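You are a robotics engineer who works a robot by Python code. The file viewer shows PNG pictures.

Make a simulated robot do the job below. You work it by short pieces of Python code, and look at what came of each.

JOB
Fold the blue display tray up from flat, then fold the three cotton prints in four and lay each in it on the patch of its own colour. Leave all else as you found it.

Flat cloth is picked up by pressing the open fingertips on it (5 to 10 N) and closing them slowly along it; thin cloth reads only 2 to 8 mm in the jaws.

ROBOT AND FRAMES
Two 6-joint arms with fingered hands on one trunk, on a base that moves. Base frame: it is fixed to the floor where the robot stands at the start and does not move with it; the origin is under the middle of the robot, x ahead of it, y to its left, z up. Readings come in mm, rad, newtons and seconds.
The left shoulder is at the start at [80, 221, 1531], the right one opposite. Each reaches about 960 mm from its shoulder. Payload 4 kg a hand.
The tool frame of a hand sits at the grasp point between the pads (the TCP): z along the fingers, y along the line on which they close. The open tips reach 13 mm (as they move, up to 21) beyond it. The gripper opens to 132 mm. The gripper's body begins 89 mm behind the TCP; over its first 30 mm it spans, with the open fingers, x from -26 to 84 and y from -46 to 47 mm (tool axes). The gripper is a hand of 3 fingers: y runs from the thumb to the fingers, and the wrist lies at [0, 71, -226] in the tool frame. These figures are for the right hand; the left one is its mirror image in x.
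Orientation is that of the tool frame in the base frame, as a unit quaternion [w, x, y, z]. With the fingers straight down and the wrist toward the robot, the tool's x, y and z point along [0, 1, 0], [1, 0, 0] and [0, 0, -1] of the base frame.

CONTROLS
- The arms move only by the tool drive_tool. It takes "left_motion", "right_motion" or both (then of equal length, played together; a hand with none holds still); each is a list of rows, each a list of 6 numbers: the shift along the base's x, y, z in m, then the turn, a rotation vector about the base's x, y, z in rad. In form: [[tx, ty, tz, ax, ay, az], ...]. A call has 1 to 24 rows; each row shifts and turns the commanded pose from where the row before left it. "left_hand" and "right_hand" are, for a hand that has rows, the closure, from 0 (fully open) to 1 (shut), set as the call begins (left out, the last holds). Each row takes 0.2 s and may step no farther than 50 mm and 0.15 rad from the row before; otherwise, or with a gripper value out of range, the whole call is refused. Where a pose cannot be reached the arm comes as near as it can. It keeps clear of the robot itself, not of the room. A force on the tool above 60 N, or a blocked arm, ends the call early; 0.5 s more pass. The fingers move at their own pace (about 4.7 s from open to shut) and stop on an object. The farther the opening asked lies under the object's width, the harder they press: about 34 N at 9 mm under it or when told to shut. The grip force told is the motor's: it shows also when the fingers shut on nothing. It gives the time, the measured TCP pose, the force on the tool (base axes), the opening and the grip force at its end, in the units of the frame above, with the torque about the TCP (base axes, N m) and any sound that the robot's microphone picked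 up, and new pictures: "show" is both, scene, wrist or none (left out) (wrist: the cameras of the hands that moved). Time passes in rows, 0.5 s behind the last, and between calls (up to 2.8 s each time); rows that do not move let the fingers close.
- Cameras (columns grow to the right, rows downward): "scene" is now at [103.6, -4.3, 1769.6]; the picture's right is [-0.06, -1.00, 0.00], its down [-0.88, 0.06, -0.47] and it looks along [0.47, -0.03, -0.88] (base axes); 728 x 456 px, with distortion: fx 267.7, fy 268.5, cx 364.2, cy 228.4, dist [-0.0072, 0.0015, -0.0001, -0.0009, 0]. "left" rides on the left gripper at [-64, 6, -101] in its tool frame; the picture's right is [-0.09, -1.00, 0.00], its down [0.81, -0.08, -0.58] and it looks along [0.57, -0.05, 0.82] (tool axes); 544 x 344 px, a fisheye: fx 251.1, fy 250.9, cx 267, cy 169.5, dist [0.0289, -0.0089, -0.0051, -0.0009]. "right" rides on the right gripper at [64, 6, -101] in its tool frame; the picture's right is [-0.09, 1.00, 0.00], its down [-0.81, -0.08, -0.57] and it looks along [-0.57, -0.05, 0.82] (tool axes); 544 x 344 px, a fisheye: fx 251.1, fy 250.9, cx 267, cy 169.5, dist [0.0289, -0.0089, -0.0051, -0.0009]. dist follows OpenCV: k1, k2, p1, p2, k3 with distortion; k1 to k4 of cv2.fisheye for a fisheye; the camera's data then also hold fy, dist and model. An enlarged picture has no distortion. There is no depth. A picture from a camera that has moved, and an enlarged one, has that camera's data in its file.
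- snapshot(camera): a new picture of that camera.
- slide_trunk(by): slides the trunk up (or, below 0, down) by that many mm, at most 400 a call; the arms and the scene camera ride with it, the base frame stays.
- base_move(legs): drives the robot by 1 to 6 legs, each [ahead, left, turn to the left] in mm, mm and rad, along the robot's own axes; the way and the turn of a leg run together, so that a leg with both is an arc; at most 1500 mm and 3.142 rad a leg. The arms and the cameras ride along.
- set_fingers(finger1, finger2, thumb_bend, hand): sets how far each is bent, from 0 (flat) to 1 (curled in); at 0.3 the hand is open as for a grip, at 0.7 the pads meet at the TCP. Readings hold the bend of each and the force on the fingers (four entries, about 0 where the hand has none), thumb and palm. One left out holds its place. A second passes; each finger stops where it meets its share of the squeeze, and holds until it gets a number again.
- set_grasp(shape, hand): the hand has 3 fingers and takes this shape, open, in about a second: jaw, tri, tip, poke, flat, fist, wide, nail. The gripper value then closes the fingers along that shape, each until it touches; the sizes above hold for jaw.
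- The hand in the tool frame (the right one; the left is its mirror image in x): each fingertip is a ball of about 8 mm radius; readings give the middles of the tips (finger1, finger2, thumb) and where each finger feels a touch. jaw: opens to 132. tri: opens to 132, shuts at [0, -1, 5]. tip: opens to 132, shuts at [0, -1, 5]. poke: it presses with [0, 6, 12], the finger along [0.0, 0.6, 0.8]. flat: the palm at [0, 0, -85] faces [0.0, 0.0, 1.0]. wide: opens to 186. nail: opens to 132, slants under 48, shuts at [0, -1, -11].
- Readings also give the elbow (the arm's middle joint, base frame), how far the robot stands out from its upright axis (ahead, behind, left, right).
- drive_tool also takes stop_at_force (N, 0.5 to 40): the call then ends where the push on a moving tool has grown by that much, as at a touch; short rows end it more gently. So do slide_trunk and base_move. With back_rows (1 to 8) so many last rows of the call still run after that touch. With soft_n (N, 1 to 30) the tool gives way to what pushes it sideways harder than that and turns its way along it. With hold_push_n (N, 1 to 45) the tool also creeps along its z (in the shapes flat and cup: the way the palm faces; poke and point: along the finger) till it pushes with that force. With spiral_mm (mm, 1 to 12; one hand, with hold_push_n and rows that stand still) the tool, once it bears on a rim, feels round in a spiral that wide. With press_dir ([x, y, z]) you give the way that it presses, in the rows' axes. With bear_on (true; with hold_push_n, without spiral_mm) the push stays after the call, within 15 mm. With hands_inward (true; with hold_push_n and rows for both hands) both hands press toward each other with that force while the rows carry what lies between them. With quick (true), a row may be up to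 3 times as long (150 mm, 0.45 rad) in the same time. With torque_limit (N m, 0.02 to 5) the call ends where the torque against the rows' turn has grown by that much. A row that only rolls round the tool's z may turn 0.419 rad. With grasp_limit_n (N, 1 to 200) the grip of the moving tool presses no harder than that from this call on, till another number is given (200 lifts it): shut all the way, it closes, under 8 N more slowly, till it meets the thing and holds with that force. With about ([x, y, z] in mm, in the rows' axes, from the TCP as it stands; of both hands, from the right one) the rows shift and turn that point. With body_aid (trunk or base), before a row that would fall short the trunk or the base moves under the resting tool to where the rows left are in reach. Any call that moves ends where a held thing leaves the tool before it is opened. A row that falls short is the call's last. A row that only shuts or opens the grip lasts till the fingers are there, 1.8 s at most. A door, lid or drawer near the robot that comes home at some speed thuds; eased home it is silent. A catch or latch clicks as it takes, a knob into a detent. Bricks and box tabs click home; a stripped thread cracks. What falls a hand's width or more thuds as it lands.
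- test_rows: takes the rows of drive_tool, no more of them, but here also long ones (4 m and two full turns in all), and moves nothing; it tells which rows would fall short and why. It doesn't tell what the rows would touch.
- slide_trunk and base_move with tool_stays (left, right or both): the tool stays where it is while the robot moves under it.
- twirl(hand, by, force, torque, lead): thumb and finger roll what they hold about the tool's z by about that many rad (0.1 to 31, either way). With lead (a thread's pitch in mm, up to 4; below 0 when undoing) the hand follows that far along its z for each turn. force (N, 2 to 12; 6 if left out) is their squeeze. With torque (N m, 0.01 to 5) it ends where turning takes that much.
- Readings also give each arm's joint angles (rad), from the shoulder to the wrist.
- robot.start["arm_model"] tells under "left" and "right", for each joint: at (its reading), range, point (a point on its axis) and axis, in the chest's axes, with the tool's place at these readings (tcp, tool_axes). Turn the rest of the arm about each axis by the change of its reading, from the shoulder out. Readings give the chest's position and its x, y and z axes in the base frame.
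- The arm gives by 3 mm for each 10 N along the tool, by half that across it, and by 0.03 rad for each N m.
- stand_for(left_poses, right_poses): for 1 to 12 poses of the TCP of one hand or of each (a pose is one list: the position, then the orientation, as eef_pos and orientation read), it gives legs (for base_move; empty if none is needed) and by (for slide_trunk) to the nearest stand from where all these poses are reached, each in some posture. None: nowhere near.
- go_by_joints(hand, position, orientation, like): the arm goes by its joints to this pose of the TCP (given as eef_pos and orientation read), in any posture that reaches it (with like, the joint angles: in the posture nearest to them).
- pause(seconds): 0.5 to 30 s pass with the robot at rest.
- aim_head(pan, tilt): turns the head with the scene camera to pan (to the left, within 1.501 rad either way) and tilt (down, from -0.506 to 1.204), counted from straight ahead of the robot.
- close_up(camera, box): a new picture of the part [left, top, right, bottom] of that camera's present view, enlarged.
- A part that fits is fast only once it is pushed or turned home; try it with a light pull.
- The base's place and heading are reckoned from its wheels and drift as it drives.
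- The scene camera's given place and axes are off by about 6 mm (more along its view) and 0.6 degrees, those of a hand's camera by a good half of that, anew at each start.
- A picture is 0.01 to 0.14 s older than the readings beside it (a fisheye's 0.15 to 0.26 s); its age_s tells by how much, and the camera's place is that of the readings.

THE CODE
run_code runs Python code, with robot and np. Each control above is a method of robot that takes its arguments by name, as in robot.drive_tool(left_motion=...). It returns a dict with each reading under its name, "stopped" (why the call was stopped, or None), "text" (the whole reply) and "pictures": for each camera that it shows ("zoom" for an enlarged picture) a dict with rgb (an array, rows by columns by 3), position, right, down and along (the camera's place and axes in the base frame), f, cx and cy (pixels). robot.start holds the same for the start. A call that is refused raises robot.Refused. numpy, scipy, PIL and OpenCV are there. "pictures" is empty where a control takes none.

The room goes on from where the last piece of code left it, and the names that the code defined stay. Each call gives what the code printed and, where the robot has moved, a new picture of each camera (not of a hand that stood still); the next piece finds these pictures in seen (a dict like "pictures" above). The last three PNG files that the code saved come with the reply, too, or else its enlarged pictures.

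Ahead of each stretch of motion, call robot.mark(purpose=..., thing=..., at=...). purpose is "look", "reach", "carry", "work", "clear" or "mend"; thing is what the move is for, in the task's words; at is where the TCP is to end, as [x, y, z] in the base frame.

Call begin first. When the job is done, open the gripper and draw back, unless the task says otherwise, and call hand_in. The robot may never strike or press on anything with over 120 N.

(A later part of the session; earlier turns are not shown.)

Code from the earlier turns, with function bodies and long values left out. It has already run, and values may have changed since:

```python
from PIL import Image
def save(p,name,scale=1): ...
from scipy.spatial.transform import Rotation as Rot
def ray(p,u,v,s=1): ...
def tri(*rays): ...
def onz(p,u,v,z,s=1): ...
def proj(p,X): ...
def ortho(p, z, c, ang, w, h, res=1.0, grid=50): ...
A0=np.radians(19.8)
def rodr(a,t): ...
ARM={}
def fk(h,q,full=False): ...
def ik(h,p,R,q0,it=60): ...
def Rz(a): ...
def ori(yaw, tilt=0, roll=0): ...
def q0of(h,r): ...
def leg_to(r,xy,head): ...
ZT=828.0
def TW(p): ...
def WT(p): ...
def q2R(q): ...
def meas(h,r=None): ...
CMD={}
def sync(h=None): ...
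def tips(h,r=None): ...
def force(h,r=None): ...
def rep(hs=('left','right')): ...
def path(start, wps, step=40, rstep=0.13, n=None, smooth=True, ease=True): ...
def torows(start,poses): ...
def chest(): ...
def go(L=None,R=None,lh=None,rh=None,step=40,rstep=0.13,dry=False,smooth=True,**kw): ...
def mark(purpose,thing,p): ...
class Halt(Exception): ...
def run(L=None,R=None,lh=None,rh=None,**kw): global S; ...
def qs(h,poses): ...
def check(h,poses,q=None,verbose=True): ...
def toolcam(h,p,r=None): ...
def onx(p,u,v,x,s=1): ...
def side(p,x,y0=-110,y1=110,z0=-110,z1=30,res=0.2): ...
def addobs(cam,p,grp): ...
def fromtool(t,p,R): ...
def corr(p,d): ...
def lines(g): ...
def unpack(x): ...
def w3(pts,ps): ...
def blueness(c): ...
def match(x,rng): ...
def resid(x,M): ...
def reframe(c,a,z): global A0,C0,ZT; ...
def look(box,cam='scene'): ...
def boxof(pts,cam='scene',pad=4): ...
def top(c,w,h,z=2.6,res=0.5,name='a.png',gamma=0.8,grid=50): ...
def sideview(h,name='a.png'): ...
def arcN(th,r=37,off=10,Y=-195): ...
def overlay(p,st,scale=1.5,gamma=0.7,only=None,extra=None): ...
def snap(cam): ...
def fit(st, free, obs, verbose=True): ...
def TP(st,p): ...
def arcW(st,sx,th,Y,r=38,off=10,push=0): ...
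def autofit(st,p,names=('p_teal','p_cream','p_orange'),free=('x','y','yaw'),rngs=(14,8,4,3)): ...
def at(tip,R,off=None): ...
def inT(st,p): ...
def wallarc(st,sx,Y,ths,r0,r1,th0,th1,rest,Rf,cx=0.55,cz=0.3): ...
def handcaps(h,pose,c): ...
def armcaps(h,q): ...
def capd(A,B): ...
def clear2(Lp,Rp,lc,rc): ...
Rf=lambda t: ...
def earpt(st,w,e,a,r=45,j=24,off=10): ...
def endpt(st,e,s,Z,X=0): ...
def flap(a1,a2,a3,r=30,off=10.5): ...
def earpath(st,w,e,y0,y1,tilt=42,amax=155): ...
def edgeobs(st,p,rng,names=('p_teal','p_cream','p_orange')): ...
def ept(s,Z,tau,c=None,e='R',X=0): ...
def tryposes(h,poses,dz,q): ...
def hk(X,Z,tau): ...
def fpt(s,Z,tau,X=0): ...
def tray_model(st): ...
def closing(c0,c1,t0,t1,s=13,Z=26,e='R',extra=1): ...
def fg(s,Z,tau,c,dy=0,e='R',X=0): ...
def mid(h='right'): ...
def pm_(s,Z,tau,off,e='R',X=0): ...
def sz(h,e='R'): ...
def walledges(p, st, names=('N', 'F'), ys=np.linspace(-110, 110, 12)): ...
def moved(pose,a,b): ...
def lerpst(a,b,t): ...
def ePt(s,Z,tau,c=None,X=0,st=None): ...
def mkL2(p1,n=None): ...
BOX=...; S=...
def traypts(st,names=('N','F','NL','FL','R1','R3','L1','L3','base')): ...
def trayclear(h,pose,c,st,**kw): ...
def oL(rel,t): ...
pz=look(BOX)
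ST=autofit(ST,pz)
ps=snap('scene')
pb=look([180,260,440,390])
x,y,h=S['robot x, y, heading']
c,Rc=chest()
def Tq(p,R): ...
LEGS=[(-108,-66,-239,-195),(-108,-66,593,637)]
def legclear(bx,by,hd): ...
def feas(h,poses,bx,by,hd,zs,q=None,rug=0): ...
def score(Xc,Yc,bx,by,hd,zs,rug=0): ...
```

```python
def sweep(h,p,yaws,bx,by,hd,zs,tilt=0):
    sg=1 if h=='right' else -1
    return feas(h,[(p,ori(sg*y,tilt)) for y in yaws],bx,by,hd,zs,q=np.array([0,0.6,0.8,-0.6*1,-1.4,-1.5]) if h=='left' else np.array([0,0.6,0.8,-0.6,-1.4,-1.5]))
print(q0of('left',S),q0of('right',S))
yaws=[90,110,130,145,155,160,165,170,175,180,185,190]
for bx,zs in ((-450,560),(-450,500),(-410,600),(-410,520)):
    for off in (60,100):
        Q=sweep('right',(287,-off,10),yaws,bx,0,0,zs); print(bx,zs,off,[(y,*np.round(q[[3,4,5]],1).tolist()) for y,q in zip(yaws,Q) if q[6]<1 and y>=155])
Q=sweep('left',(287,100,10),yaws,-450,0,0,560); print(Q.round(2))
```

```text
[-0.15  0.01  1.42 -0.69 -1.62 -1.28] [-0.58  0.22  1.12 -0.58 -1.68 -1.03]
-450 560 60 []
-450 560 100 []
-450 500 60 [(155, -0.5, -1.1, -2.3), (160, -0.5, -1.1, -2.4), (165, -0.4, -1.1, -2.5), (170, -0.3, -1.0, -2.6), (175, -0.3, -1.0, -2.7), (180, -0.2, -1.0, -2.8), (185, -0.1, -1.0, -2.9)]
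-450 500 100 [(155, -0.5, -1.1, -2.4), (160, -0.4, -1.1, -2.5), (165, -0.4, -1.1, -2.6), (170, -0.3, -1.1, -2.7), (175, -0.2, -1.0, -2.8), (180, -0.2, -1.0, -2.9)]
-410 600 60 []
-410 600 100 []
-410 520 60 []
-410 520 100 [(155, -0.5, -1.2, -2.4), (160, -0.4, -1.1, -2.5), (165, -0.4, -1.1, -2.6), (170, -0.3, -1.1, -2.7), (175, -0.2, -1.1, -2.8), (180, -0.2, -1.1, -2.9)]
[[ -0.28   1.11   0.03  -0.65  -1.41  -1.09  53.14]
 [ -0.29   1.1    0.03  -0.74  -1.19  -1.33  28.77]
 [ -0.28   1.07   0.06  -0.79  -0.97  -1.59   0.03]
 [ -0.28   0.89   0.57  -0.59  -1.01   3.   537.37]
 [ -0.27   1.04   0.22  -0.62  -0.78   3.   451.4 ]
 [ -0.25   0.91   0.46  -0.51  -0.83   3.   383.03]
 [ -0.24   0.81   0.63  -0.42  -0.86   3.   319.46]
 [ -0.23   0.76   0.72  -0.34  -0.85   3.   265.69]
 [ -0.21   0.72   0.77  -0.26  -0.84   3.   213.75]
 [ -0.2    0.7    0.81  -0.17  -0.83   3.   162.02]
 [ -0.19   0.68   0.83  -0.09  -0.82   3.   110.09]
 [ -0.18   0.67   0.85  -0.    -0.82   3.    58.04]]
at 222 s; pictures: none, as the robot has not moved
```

```python
def sang(a,b,ax):
    a=a-ax*(a@ax); b=b-ax*(b@ax); return np.arctan2(np.cross(a,b)@ax,a@b)
wrap=lambda a:(a+np.pi)%(2*np.pi)-np.pi
def aik(h,p,R):
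    m=ARM[h]; P=m['pt']; A=[a/np.linalg.norm(a) for a in m['ax']]; at_=m['at']
    w=p+R@m['R'].T@(P[4]-m['p'])
    d1=sang(P[4]-P[1],w-P[1],A[0]); R1=rodr(A[0],d1); v=R1.T@(w-P[1])
    u1=P[2]-P[1]; u2=P[4]-P[2]; L1,L2=np.linalg.norm(u1),np.linalg.norm(u2); D=np.linalg.norm(v)
    de=np.arccos(np.clip((D*D-L1*L1-L2*L2)/(2*L1*L2),-1,1)); d3=de-sang(u1,u2,A[2])
    d2=sang(u1+rodr(A[2],d3)@u2,v,A[1]); Ra=R1@rodr(A[1],d2)@rodr(A[2],d3)
    G=Ra.T@R@m['R'].T; d=G@A[5]
    q5=-np.arccos(np.clip(d@A[3],-1,1)); d5=q5-at_[4]
    d4=sang(rodr(A[4],d5)@A[5],d,A[3]); Rw=rodr(A[3],d4)@rodr(A[4],d5)
    d6=Rot.from_matrix(Rw.T@G).as_rotvec()@A[5]
    q=np.array(at_)+[d1,d2,d3,d4,d5,d6]; q[3]=wrap(q[3]); q[5]=wrap(q[5])
    return q,D
c,Rc=chest()
for h in ('left','right'):
    p,R=meas(h); print(aik(h,Rc.T@(TW(p)-c),Rc.T@Rz(A0)@R),q0of(h,S))
def feas(h,poses,bx,by,hd,zs,rug=0):
    Rc=Rz(np.radians(hd))@rodr([1,0,0],-0.02*rug); c=np.array([bx,by,-820])+Rc@[0,0,zs+820]
    return np.array([np.r_[aik(h,Rc.T@(np.array(p,float)-c),Rc.T@R)] for p,R in poses])
for bx,zs in ((-450,560),(-450,500),(-410,600),(-410,520)):
    for off in (60,100):
        for h,sg in (('right',1),('left',-1)):
            Q=feas(h,[((287,-sg*off,10),ori(sg*y)) for y in (90,160,170,180)],bx,0,0,zs); print(bx,zs,off,h,[np.round(q[[3,4,5,6]],2).tolist() for q in Q])
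```

```text
(array([-0.15,  0.02,  1.4 , -0.69, -1.62, -1.28]), np.float64(598.5011105765577)) [-0.15  0.01  1.42 -0.69 -1.62 -1.28]
(array([-0.58,  0.24,  1.1 , -0.58, -1.67, -1.04]), np.float64(651.3380983285019)) [-0.58  0.22  1.12 -0.58 -1.68 -1.03]
-450 560 60 right [[-0.65, -1.53, -1.11, 773.51], [-0.51, -0.91, -2.28, 703.71], [-0.39, -0.86, -2.52, 697.95], [-0.23, -0.81, -2.77, 694.09]]
-450 560 60 left [[-0.65, -1.53, -1.11, 773.48], [-0.51, -0.91, -2.28, 703.69], [-0.39, -0.86, -2.52, 697.93], [-0.23, -0.81, -2.77, 694.07]]
-450 560 100 right [[-0.67, -1.49, -1.15, 762.48], [-0.46, -0.93, -2.38, 694.26], [-0.33, -0.87, -2.62, 689.12], [-0.17, -0.84, -2.87, 685.92]]
-450 560 100 left [[-0.67, -1.49, -1.15, 762.47], [-0.46, -0.93, -2.38, 694.25], [-0.33, -0.87, -2.62, 689.1], [-0.17, -0.84, -2.87, 685.91]]
-450 500 60 right [[-0.65, -1.59, -1.15, 750.29], [-0.45, -1.1, -2.4, 678.11], [-0.33, -1.05, -2.61, 672.13], [-0.2, -1.01, -2.83, 668.12]]
-450 500 60 left [[-0.65, -1.59, -1.15, 750.27], [-0.45, -1.1, -2.4, 678.09], [-0.33, -1.05, -2.61, 672.12], [-0.2, -1.01, -2.83, 668.1]]
-450 500 100 right [[-0.66, -1.55, -1.19, 738.92], [-0.41, -1.1, -2.48, 668.3], [-0.29, -1.05, -2.69, 662.96], [-0.15, -1.02, -2.91, 659.63]]
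-450 500 100 left [[-0.66, -1.55, -1.19, 738.91], [-0.41, -1.1, -2.48, 668.29], [-0.29, -1.05, -2.69, 662.94], [-0.15, -1.02, -2.91, 659.62]]
-410 600 60 right [[-0.65, -1.49, -1.05, 757.95], [-0.52, -0.92, -2.26, 690.43], [-0.4, -0.85, -2.49, 684.75], [-0.25, -0.81, -2.74, 680.88]]
-410 600 60 left [[-0.65, -1.49, -1.05, 757.92], [-0.52, -0.92, -2.26, 690.41], [-0.4, -0.85, -2.49, 684.73], [-0.25, -0.81, -2.74, 680.85]]
-410 600 100 right [[-0.67, -1.45, -1.09, 746.69], [-0.48, -0.92, -2.35, 680.8], [-0.35, -0.86, -2.59, 675.74], [-0.19, -0.82, -2.84, 672.55]]
-410 600 100 left [[-0.67, -1.45, -1.09, 746.67], [-0.48, -0.92, -2.35, 680.78], [-0.35, -0.86, -2.59, 675.72], [-0.19, -0.82, -2.84, 672.53]]
-410 520 60 right [[-0.65, -1.56, -1.11, 722.85], [-0.45, -1.15, -2.4, 651.71], [-0.34, -1.09, -2.6, 645.69], [-0.21, -1.05, -2.82, 641.58]]
-410 520 60 left [[-0.65, -1.56, -1.11, 722.83], [-0.45, -1.15, -2.4, 651.69], [-0.34, -1.09, -2.6, 645.67], [-0.21, -1.05, -2.82, 641.56]]
-410 520 100 right [[-0.66, -1.66, -1.26, 711.04], [-0.41, -1.15, -2.48, 641.5], [-0.29, -1.09, -2.68, 636.13], [-0.16, -1.06, -2.9, 632.74]]
-410 520 100 left [[-0.66, -1.66, -1.26, 711.02], [-0.41, -1.15, -2.48, 641.48], [-0.29, -1.09, -2.68, 636.11], [-0.16, -1.06, -2.9, 632.72]]
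at 222 s; pictures: none, as the robot has not moved
```

```python
pL,RL=meas('left'); pL=pL+[0,0,0.3]
pr0,Rr0=CMD['right']
preR=(np.array([60.,-200,200]),ori(150)); preL=(np.array([60.,230,200]),ori(-150))
Rp=path(CMD['right'],[(pr0+[0,0,26],Rr0),(pr0+[10,-20,90],ori(105)),preR],step=30,rstep=0.1)
n=len(Rp); ts=np.r_[0,0,0,np.sin(np.linspace(0,np.pi/2,8))[1:]**2]
Lp=[(pL+np.array([36,1,0])*t,Rz(np.radians(-4.6*t))@RL) for t in ts]
print(n,check('right',Rp),clear2(Lp,Rp,0.93,0.3),[trayclear('right',a,0.3,ST,names=('N','F','R1'))[0] for a in Rp])
mark('carry','blue display tray',Lp[-1][0])
try: run(Lp,Rp,lh=1.0,rh=0.6,grasp_limit_n=16)
except Halt as e: print(e)
rep()
pz=look(BOX); ST=autofit(dict(ST,x=-42,yaw=0.3),pz); Image.fromarray(overlay(pz,ST,2)).save('a.png')
```

```text
right n 12 err [0.02 0.  ] margin [1.29 1.26 0.84 2.18 0.24 0.49] min|q5| 1.31 end [-0.13  0.22  1.66 -0.39 -1.31 -2.51]
12 True (44.3, 'wrist/wrist') [52.5, 51.8, 58.0, 70.5, 85.3, 93.6, 101.7, 111.5, 122.2, 133.1, 139.8, 139.3]
t 225.9 stopped: None
  left p [-43.5 230.9  21.3] cmd-p [-0.7 -0.1 -0.5] drot [0.004, 0.001, -0.005] F [-0.3 -0.4  2.3] open 10.1 grip 15.7 ff [6.5, 6.1, 0.0, 0.1, 12.6, 0.0] q [-0.13  0.08  1.33 -0.7  -1.55 -1.34]
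  right p [  59.8 -199.2  199.6] cmd-p [ 0.2 -0.8  0.4] drot [-0.006, -0.002, 0.001] F [ 0.3  0.5 -0.5] open 51.6 grip 0.1 ff [0.0, 0.1, 0.1, 0.0, 0.1, 0.0] q [-0.13  0.2   1.68 -0.38 -1.32 -2.51]
{'x': -42.0, 'y': 0.0, 'yaw': 0.2} rms 0.49 max 1.0
edge points 58
at 226 s; pictures: scene, right, left, a.png
```

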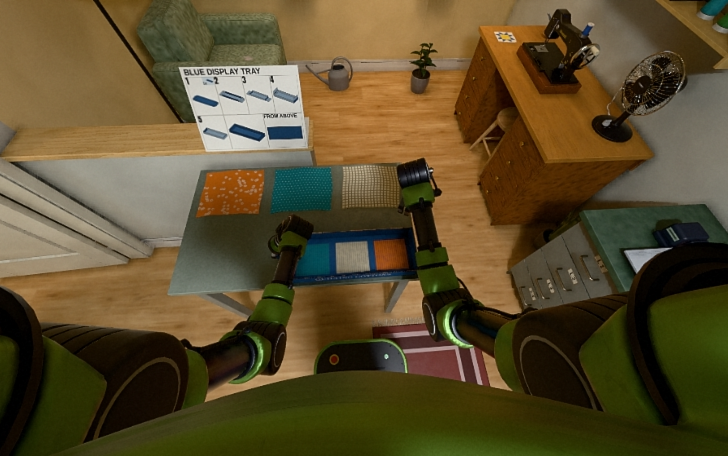

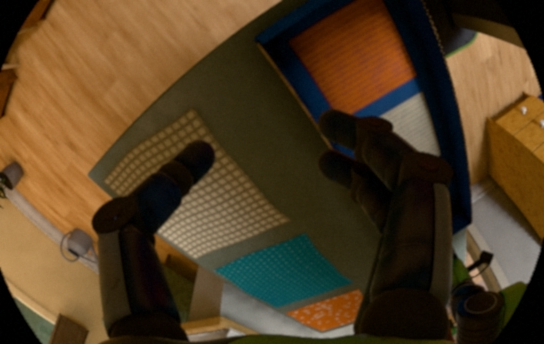

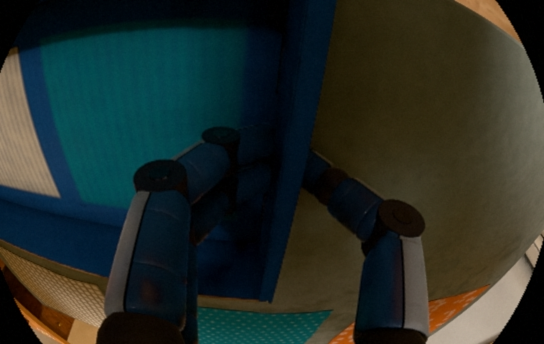

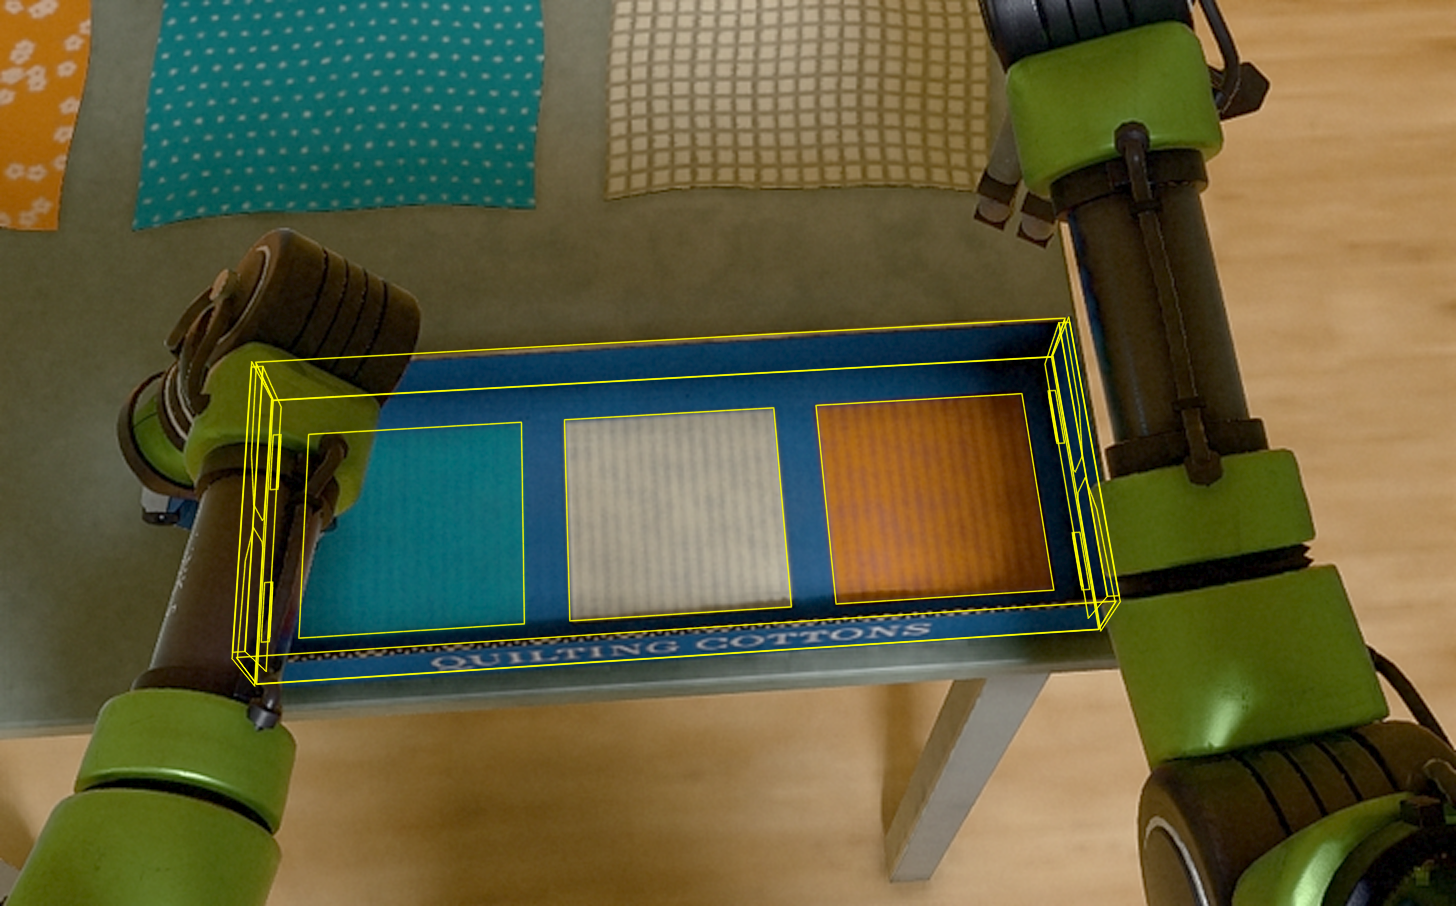

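```python
pl0,Rl0=CMD['left']
Lp=[CMD['left']]*2+path(CMD['left'],[(pl0+[0,0,22],Rl0),(pl0+[2,0,62],ori(-91)),preL],step=30,rstep=0.11)
print(check('left',Lp))
mark('clear','left end wall of the blue display tray',preL[0])
run(Lp,lh=0.6); rep()
pz=look(BOX); ST=autofit(ST,pz); Image.fromarray(overlay(pz,None,2)).save('a.png')
pl=snap('left'); Image.fromarray(overlay(pl,None,2,0.55)).save('b.png')
pp0=top((285,200),940,300,z=1,res=0.6,name='c.png'); pfull=snap('scene')
```

```text
left n 15 err [0.02 0.  ] margin [1.73 1.19 0.77 2.14 0.33 0.43] min|q5| 1.32 end [-0.05  0.19  1.72 -0.4  -1.32 -2.57]
True
t 231.3 stopped: None
  left p [ 59.9 230.3 199.9] cmd-p [ 0.1 -0.3  0.1] drot [0.007, -0.001, -0.002] F [-0.1 -0.3  0.3] open 53.3 grip 0.1 ff [0.1, 0.0, 0.1, 0.1, 0.0, 0.0] q [-0.05  0.18  1.74 -0.39 -1.33 -2.57]
  right p [  59.5 -199.6  199.8] cmd-p [ 0.5 -0.4  0.2] drot [-0.006, -0.002, 0.001] F [ 0.1  0.3 -0.5] open 51.6 grip 0.1 ff [0.1, 0.0, 0.0, 0.1, 0.1, 0.1] q [-0.13  0.2   1.69 -0.38 -1.32 -2.51]
{'x': -42.4, 'y': -0.0, 'yaw': 0.2} rms 0.46 max 1.3
edge points 63
at 231 s; pictures: scene, left, a.png, b.png, c.png
```

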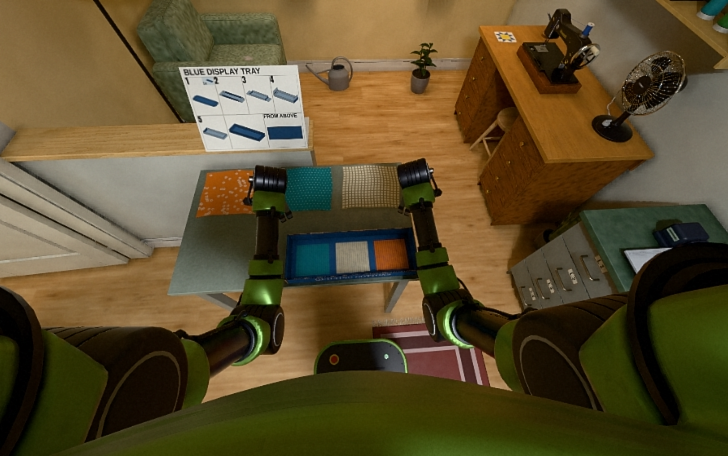

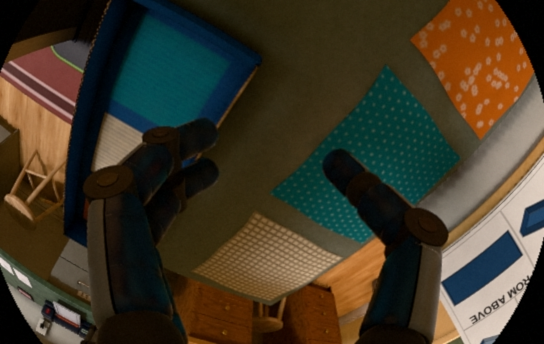

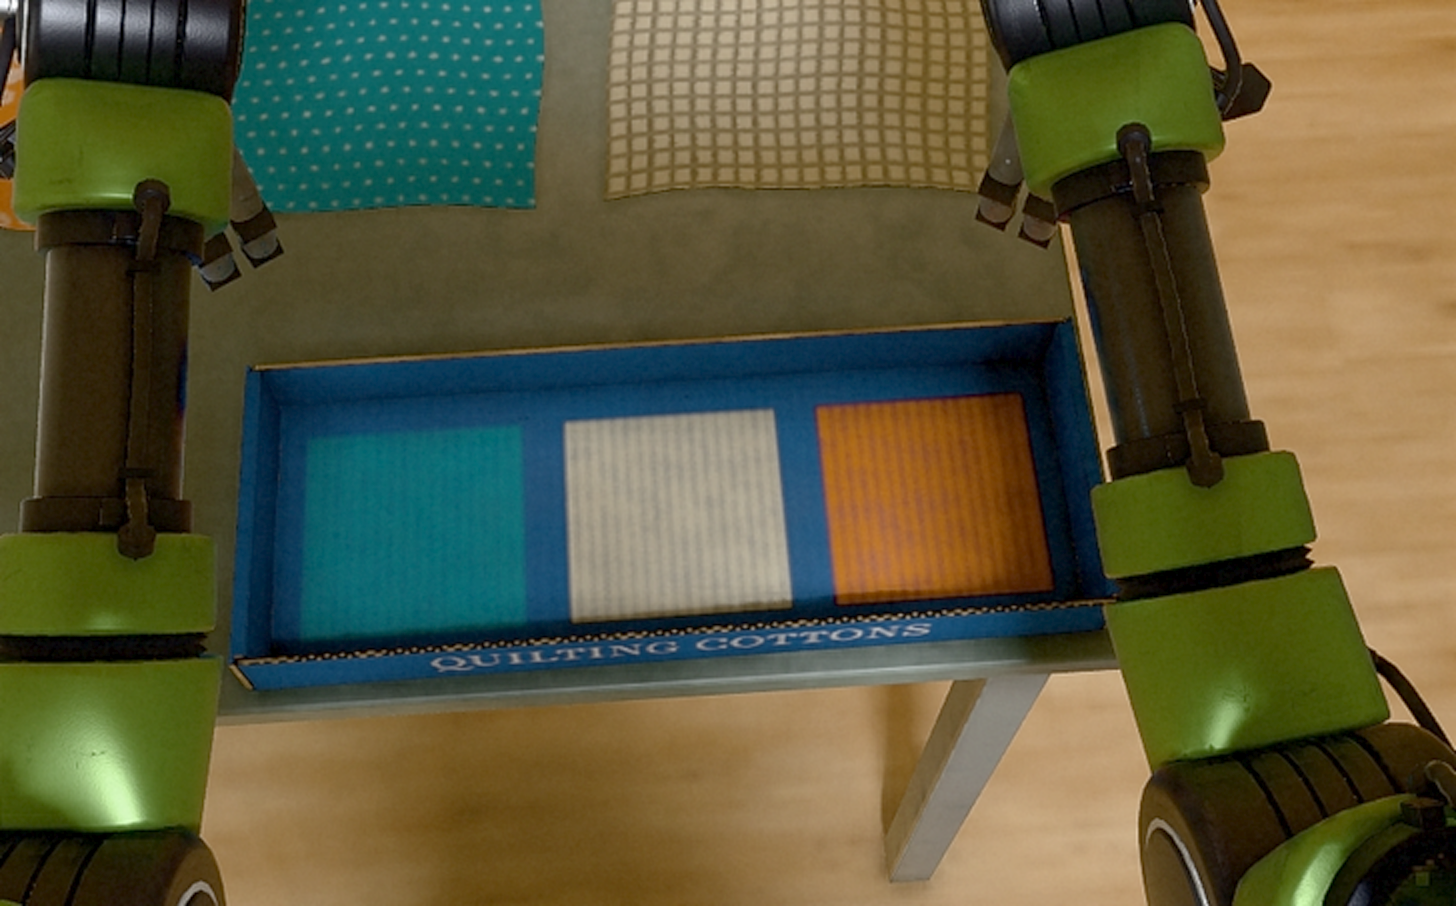

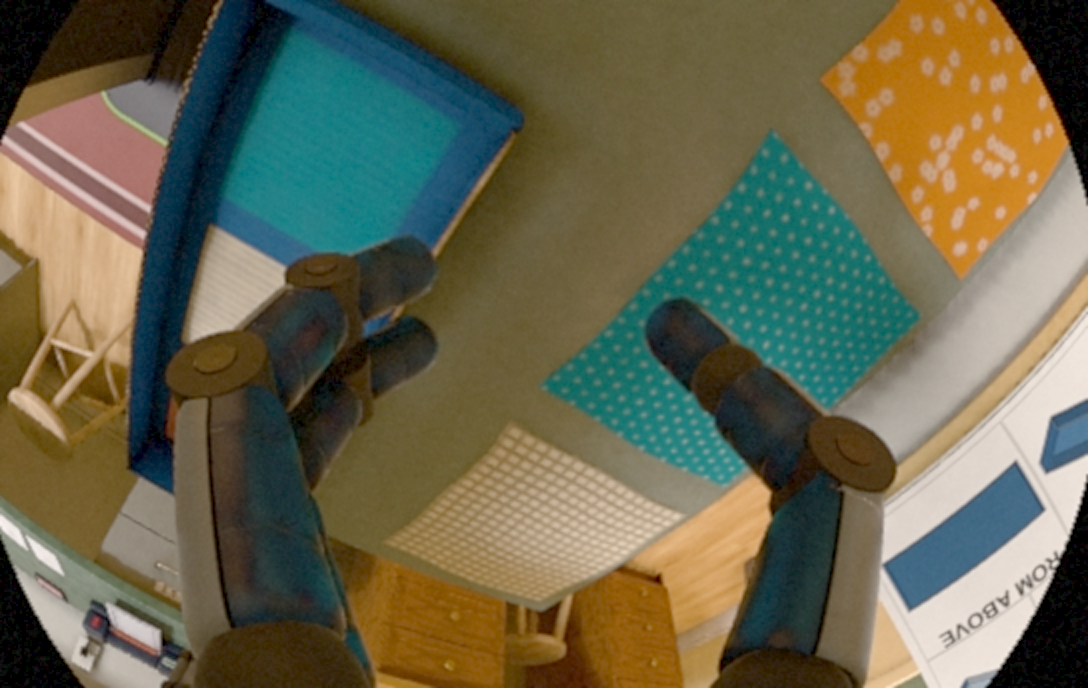

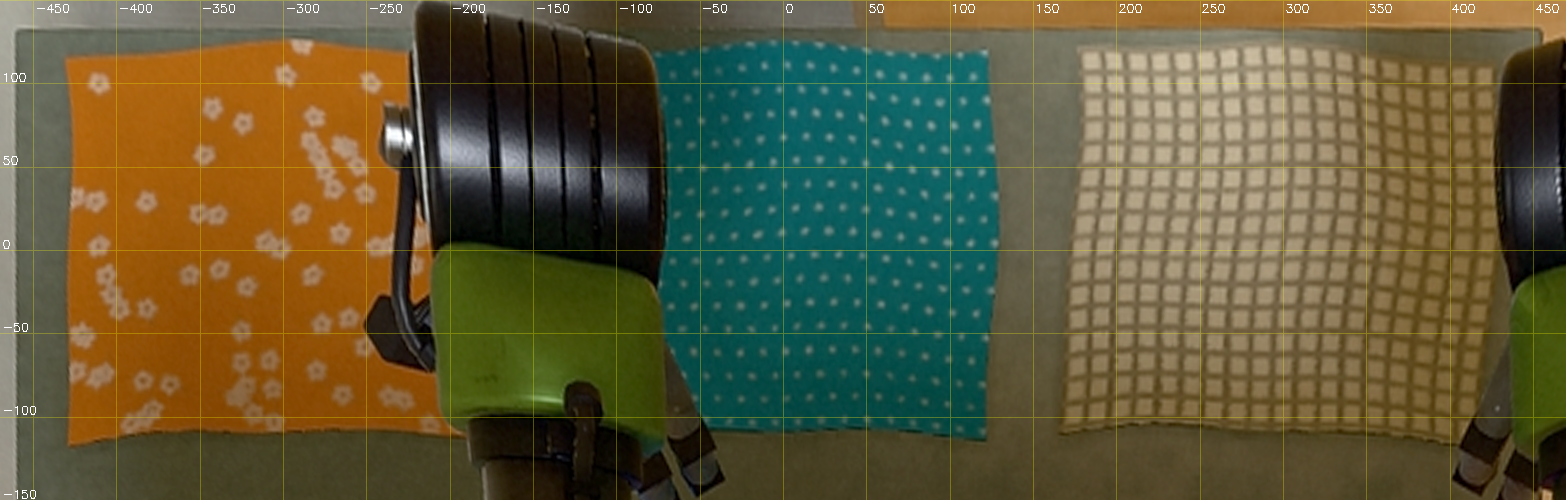

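```python
def drive_to(bx,by,hd=0):
    global S
    w=TW((bx,by,0)); leg=leg_to(S,w[:2],A0+np.radians(hd)); print('leg',np.round(leg,3))
    S=robot.base_move(legs=[leg]); sync(); print(S['stopped'],'base',WT((*S['robot x, y, heading'][:2],ZT)).round(0),np.degrees(S['robot x, y, heading'][2]-A0).round(1),'chest',WT(S['chest position']).round(0))
def trunk_to(zs,**kw):
    global S
    by=zs-WT(S['chest position'])[2]; S=robot.slide_trunk(by=float(by),**kw)
    if 'tool_stays' not in kw: sync()
    elif kw['tool_stays']!='both': sync('left' if kw['tool_stays']=='right' else 'right')
    print(S['stopped'],'chest',WT(S['chest position']).round(0))
mark('reach','cream cotton print',(287,-96,14))
drive_to(-410,-122)
trunk_to(605); rep()
TB=lambda: boxof([(x,y,0) for x in (-135,50) for y in (-245,245)])
pz=look(TB()); s1=autofit(ST,pz)
pp=top((287,-96),340,300,z=1,res=0.3,name='a.png'); Image.fromarray(overlay(pz,s1,1.5)).save('b.png')
```

```text
leg [ 117.55 -100.02    0.02]
None base [-411. -121.    0.] -0.4 chest [-406.  -88.  713.]
None chest [-405.  -92.  606.]
t 235.6 stopped: None
  left p [173.3 136.4  93.4] cmd-p [0. 0. 0.] drot [0.0, 0.0, 0.0] F [-0.3 -0.3  0.1] open 53.3 grip 0.3 ff [0.0, 0.1, 0.0, 0.0, 0.1, 0.0] q [-0.04  0.18  1.74 -0.39 -1.33 -2.58]
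  right p [ 178.5 -292.9   93.2] cmd-p [0. 0. 0.] drot [0.0, 0.0, 0.0] F [ 0.7 -0.5 -0.2] open 51.8 grip 0.0 ff [0.0, 0.1, 0.0, 0.1, 0.1, 0.1] q [-0.14  0.2   1.69 -0.39 -1.32 -2.51]
{'x': -42.6, 'y': -2.2, 'yaw': 0.6} rms 0.43 max 1.6
edge points 47
at 236 s; pictures: scene, right, left, a.png, b.png
```

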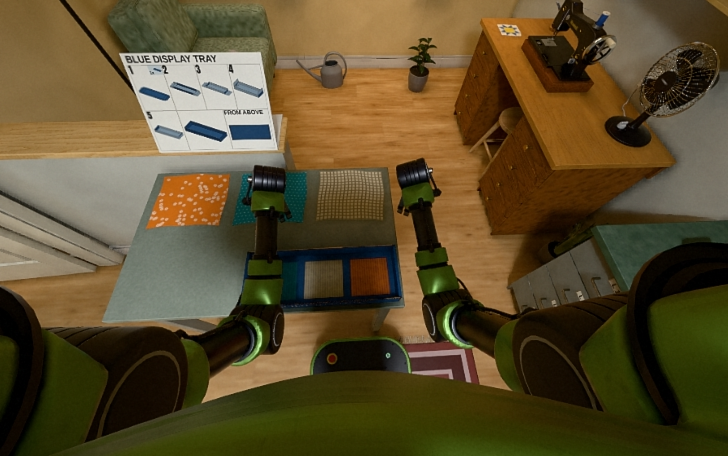

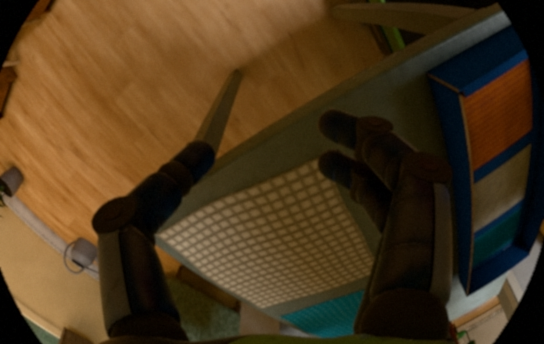

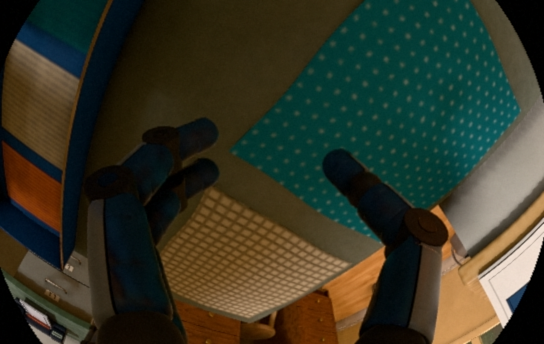

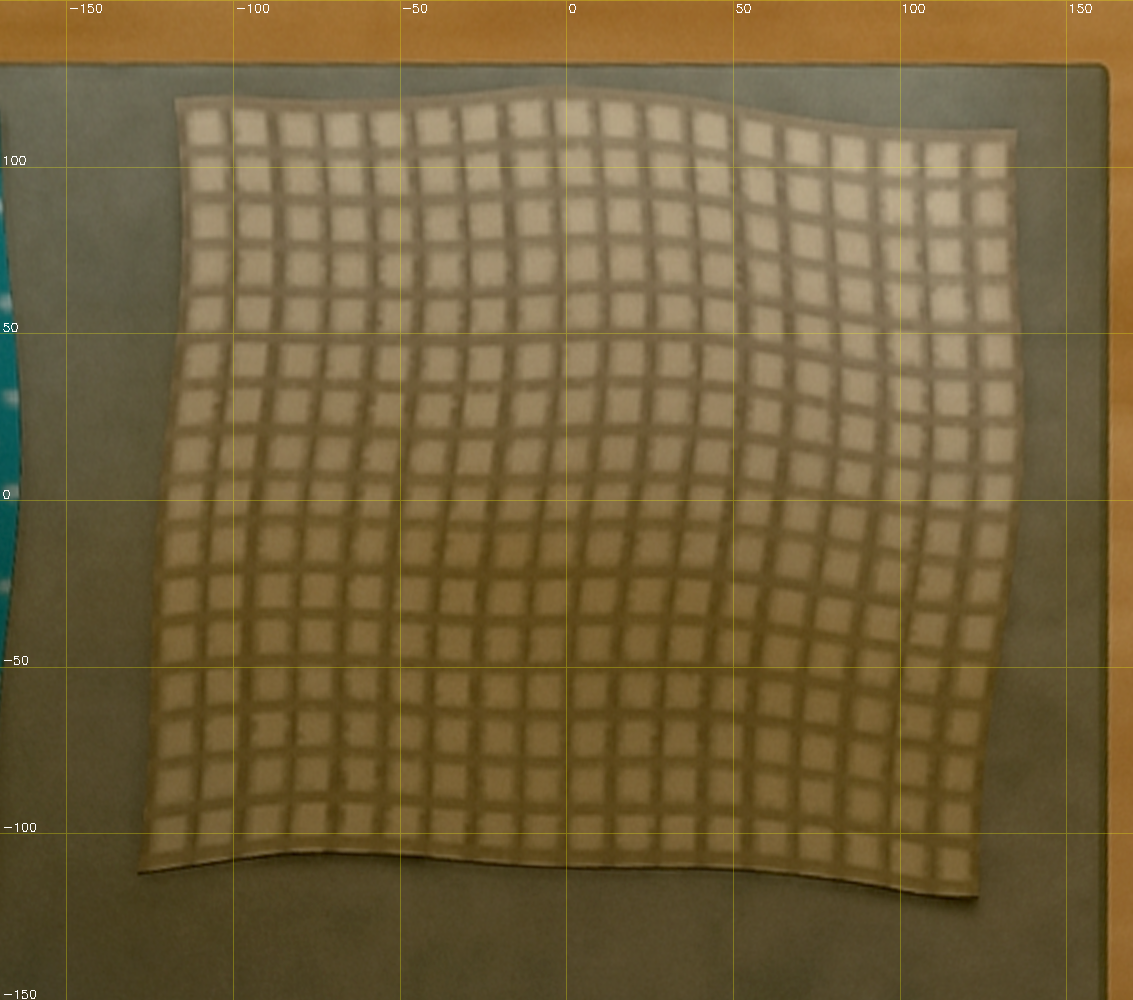

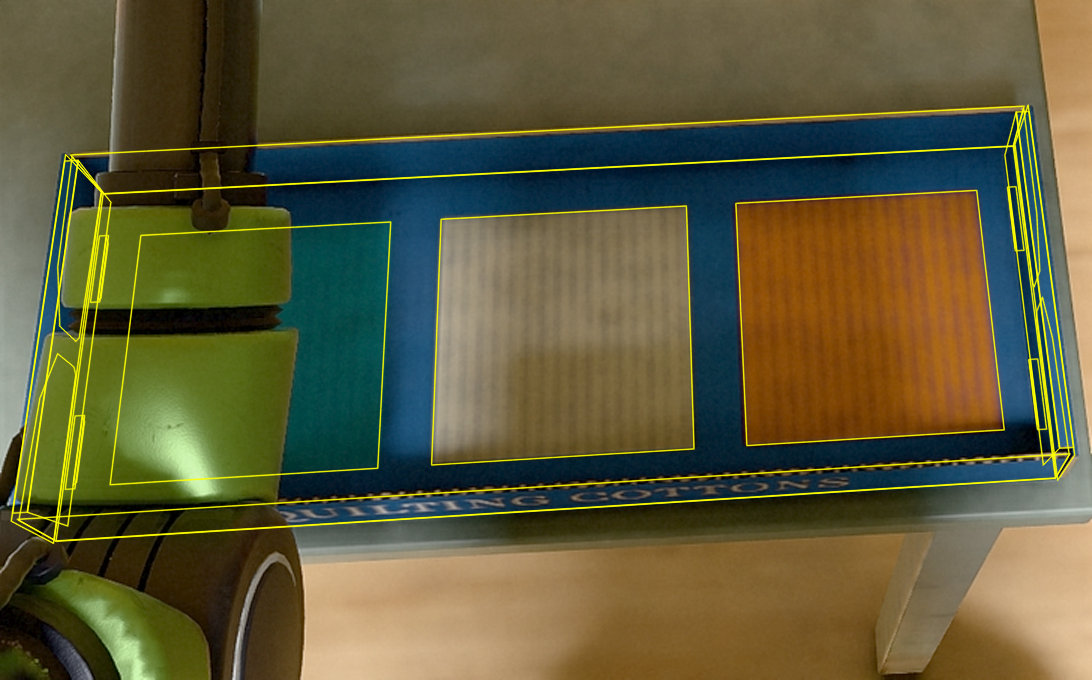

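```python
ST.update(x=s1['x'],y=s1['y'],yaw=s1['yaw'])
def frame_of(cs):
    cs=np.array(cs,float); c=cs.mean(0); ey=(cs[0]+cs[3]-cs[1]-cs[2])/2; ex=(cs[0]+cs[1]-cs[2]-cs[3])/2
    a=(np.arctan2(ex[1],ex[0])+np.arctan2(-ey[0],ey[1]))/2
    return dict(x=c[0],y=c[1],yaw=np.degrees(a),lx=np.linalg.norm(ex),ly=np.linalg.norm(ey))
def outline(f,z=2,lx=None,ly=None):
    a,b=(lx or f['lx'])/2,(ly or f['ly'])/2; return [TP(f,(i*a,j*b,z)) for i,j in ((1,1),(1,-1),(-1,-1),(-1,1))]
CF=frame_of([(287+u-1.5,-96-r) for r,u in ((-117,120),(135,111),(123.5,-119),(-128.5,-112))]); print(CF)
Rc_=ori(180+CF['yaw'])
hovL=(TP(CF,(0,85,38)),Rc_); hovR=(TP(CF,(0,-85,38)),Rc_)
Lp=path(CMD['left'],[(hovL[0]+[-12,10,28],ori(-174)),hovL],step=32,rstep=0.12); Rp=path(CMD['right'],[(hovR[0]+[-12,-10,28],ori(170)),hovR],n=len(Lp))
print(check('left',Lp),check('right',Rp),clear2(Lp,Rp,0.6,0.6))
print(robot.test_rows(left_motion=torows(CMD['left'],Lp),right_motion=torows(CMD['right'],Rp))['text'])
mark('reach','cream cotton print',hovR[0])
run(Lp,Rp); rep()
pl=snap('left'); pr=snap('right'); ex_={'c':outline(CF),'m':[TP(CF,(0,126,2)),TP(CF,(0,-126,2))]}
Image.fromarray(overlay(pl,None,2,0.55,extra=ex_)).save('a.png'); Image.fromarray(overlay(pr,None,2,0.55,extra=ex_)).save('b.png')
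print(tips('left').round(1),tips('right').round(1))
```

```text
{'x': np.float64(285.5), 'y': np.float64(-99.25), 'yaw': np.float64(-2.3341686501103838), 'lx': np.float64(231.28607826672146), 'ly': np.float64(252.1269521491108)}
left n 8 err [0.01 0.  ] margin [1.63 1.37 0.88 2.47 0.69 0.11] min|q5| 0.91 end [-0.23  0.53  1.06 -0.18 -0.91 -2.89]
right n 8 err [0.01 0.  ] margin [1.61 1.4  0.93 2.48 0.7  0.23] min|q5| 0.91 end [-0.25  0.52  1.06 -0.22 -0.91 -2.77]
True True (22.3, 'wrist/wrist')
every row is in reach
left fingertips at the last pose, as now bent (base frame): [[940.0, 84.0, 852.0], [947.0, 62.0, 852.0], [1009.0, 95.0, 853.0]]
right fingertips at the last pose, as now bent (base frame): [[1002.0, -100.0, 853.0], [995.0, -78.0, 853.0], [1064.0, -67.0, 854.0]]
t 237.7 stopped: None
  left p [288.1 -14.2  37.3] cmd-p [ 0.8 -0.1  0.7] drot [-0.002, 0.003, -0.006] F [-0.4 -0.1  0.3] open 53.3 grip 0.1 ff [0.1, 0.0, 0.0, 0.0, 0.1, 0.0] q [-0.24  0.5   1.09 -0.19 -0.92 -2.88]
  right p [ 282.6 -184.3   37.2] cmd-p [-0.5  0.1  0.8] drot [0.002, -0.003, 0.002] F [ 0.  -0.2  0.6] open 51.8 grip 0.0 ff [0.0, 0.0, 0.0, 0.0, 0.0, 0.1] q [-0.26  0.5   1.09 -0.22 -0.92 -2.77]
[[254.2  -1.2  32.1]
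 [253.9 -24.9  32.1]
 [323.8 -15.3  33.3]] [[ 248.1 -194.9   32.8]
 [ 248.6 -170.3   32.6]
 [ 317.9 -185.5   32.7]]
at 238 s; pictures: scene, right, left, a.png, b.png
```

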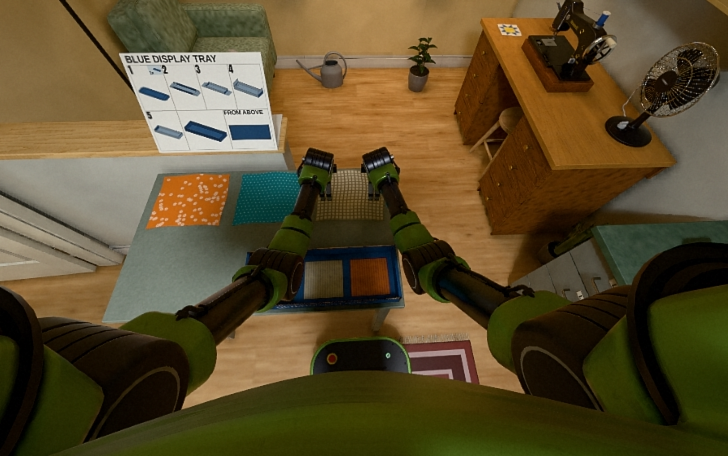

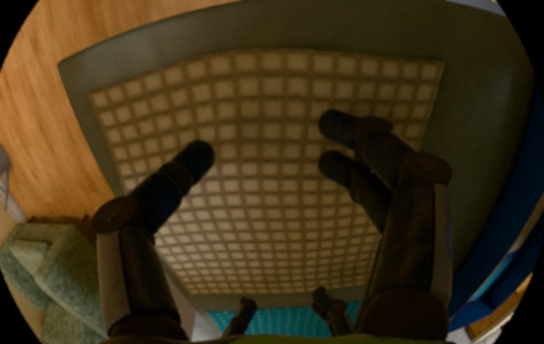

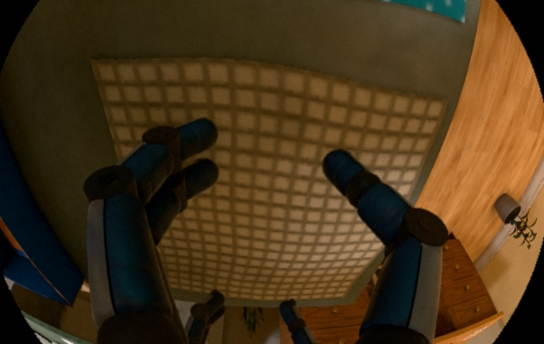

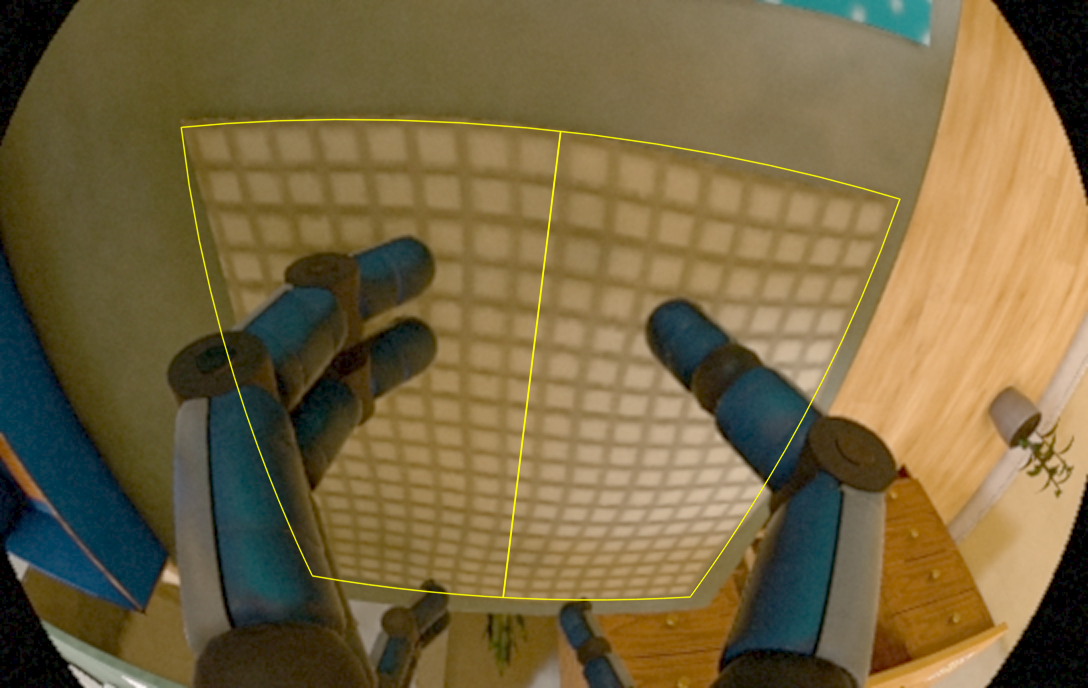

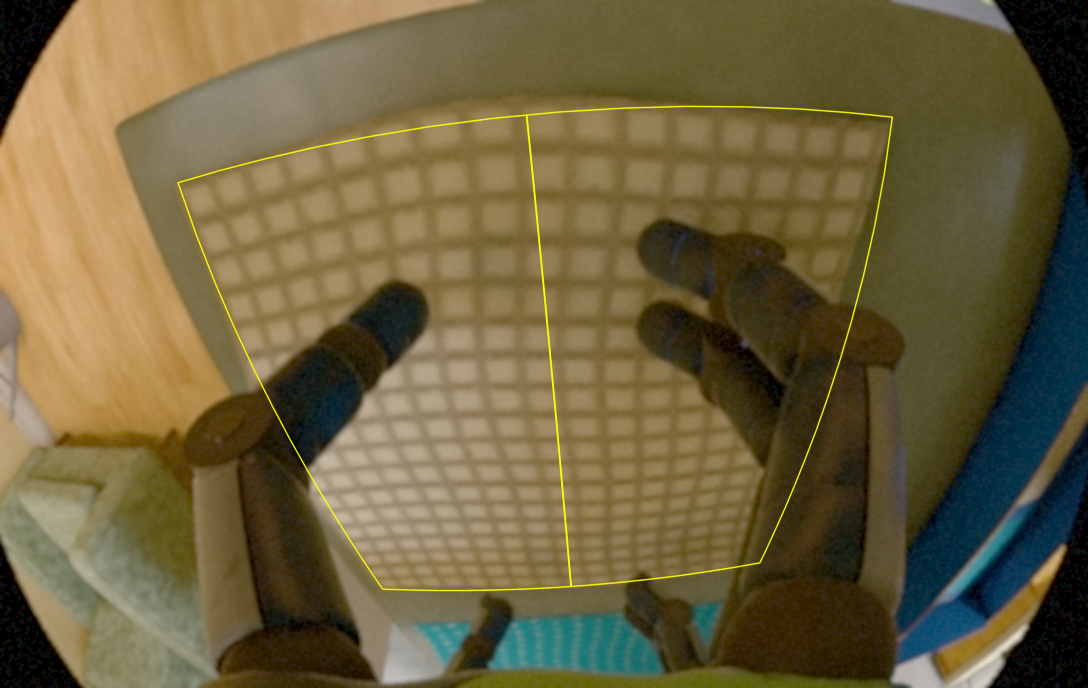

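```python
dn=lambda y,z:(TP(CF,(2.5,y,z)),Rc_)
run([dn(85,27),dn(85,20),dn(85,17)],[dn(-85,27),dn(-85,20),dn(-85,17)]); rep()
mark('work','cream cotton print',dn(-85,14)[0])
try: run([CMD['left']]*5,[CMD['right']]*5,hold_push_n=7)
except Halt as e: print(e)
rep(); print(S['text'][-500:]); print(tips('left').round(1),tips('right').round(1))
```

```text
t 239.5 stopped: None
  left p [290.8 -14.7  16.5] cmd-p [0.6 0.3 0.5] drot [-0.003, 0.005, -0.006] F [-0.5 -0.8  0.4] open 53.3 grip 0.0 ff [0.0, 0.0, 0.1, 0.0, 0.1, 0.1] q [-0.24  0.52  1.   -0.2  -0.84 -2.86]
  right p [ 284.8 -185.1   16. ] cmd-p [-0.3  0.8  1. ] drot [0.002, -0.003, 0.003] F [0.4 0.  0.6] open 51.8 grip 0.0 ff [0.0, 0.0, 0.0, 0.0, 0.0, 0.0] q [-0.26  0.52  1.   -0.23 -0.85 -2.75]
t 241.1 stopped: None
  >> left_mean force: [-0.59, -0.82, 5.95]
  >> right_mean force: [0.46, -0.38, 5.31]
  left p [291.6 -14.8  14.7] cmd-p [0. 0. 0.] drot [0.0, 0.0, 0.0] F [-1.  -0.9  8. ] open 53.3 grip 0.1 ff [0.0, 0.0, 0.0, 0.1, 0.0, 0.0] q [-0.23  0.54  0.97 -0.19 -0.83 -2.87]
  right p [ 285.5 -184.8   14.7] cmd-p [0. 0. 0.] drot [0.0, 0.0, 0.0] F [ 0.6 -0.2  6.7] open 53.0 grip 0.1 ff [0.0, 0.1, 0.0, 0.0, 0.1, 0.1] q [-0.26  0.53  0.97 -0.23 -0.84 -2.75]
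529, 0.0, 0.974, -0.232, -0.838, -2.745]
right_elbow: [695.0, -314.0, 1118.0]
left joints allow a turn about the tool's z of: [0.0, -1.222]
right joints allow a turn about the tool's z of: [1.047, -0.175]
trunk travel left (down, up): [-675.0, 165.0]
robot x, y, heading: [359.9, -264.3, 0.353]
stands out: [770.0, 290.0, 340.0, 290.0]
chest position: [353.9, -235.2, 1425.6]
chest axes: [[0.937, 0.3493, -0.0017], [-0.3492, 0.9368, -0.0199], [-0.0054, 0.0193, 0.9998]]
head pan, tilt: [-0.065, 1.08]
[[256.7  -1.    9.5]
 [256.3 -25.4   9.9]
 [327.3 -16.1  10.6]] [[ 251.  -195.4   10.3]
 [ 251.5 -170.8   10.1]
 [ 321.7 -186.2   10.5]]
at 241 s; pictures: scene, right, left
```

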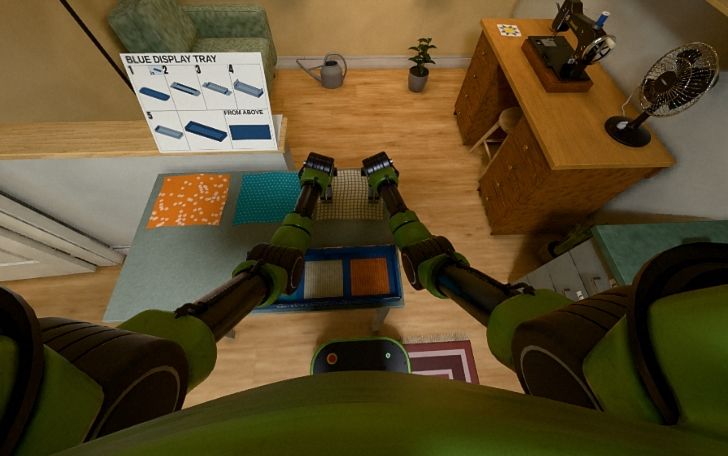

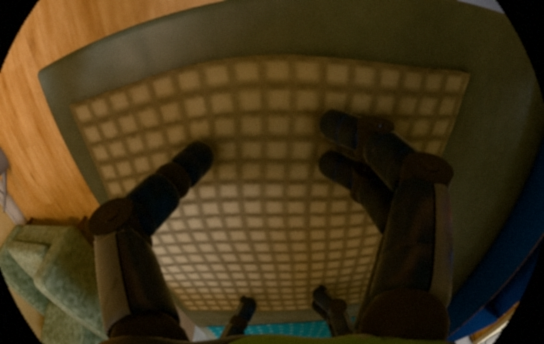

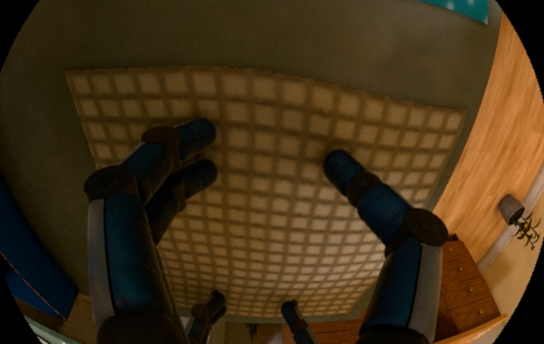

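```python
def tq(h): return (Rz(-A0)@np.array(S[h+'_ft_torque'])).round(2)
print(tq('left'),tq('right'))
try: run([CMD['left']]*12,[CMD['right']]*12,lh=1.0,rh=1.0,hold_push_n=7,grasp_limit_n=20)
except Halt as e: print(e)
rep(); print(tq('left'),tq('right')); print(tips('left').round(1),tips('right').round(1))
pl=snap('left'); pr=snap('right')
Image.fromarray(overlay(pl,None,2,0.55,extra=ex_)).save('a.png'); Image.fromarray(overlay(pr,None,2,0.55,extra=ex_)).save('b.png')
pp=top((287,-96),340,300,z=1,res=0.4,name='c.png')
```

```text
[0.03 0.32 0.05] [-0.01  0.19  0.01]
t 246.5 stopped: None
  >> left_mean force: [0.6, -1.42, 6.61]
  >> right_mean force: [0.41, 2.13, 6.64]
  left p [291.7 -15.2  15. ] cmd-p [0. 0. 0.] drot [0.0, 0.0, 0.0] F [-0.  -1.5  6.6] open 0.0 grip 19.9 ff [0.0, 0.0, 0.1, 0.0, 0.0, 0.0] q [-0.24  0.53  0.98 -0.2  -0.83 -2.87]
  right p [ 286.5 -183.8   15.3] cmd-p [0. 0. 0.] drot [0.0, 0.0, 0.0] F [1.3 1.8 6.6] open 0.0 grip 19.7 ff [0.0, 0.1, 0.0, 0.0, 0.1, 0.0] q [-0.26  0.53  0.98 -0.23 -0.83 -2.74]
[0.06 0.07 0.03] [-0.02 -0.02 -0.01]
[[281.7  -2.3  10. ]
 [283.1 -26.4   8.9]
 [299.3 -15.4  10.5]] [[ 280.2 -195.2    9.3]
 [ 279.6 -171.     9.5]
 [ 294.3 -183.7   11.3]]
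at 247 s; pictures: scene, right, left, a.png, b.png, c.png
```

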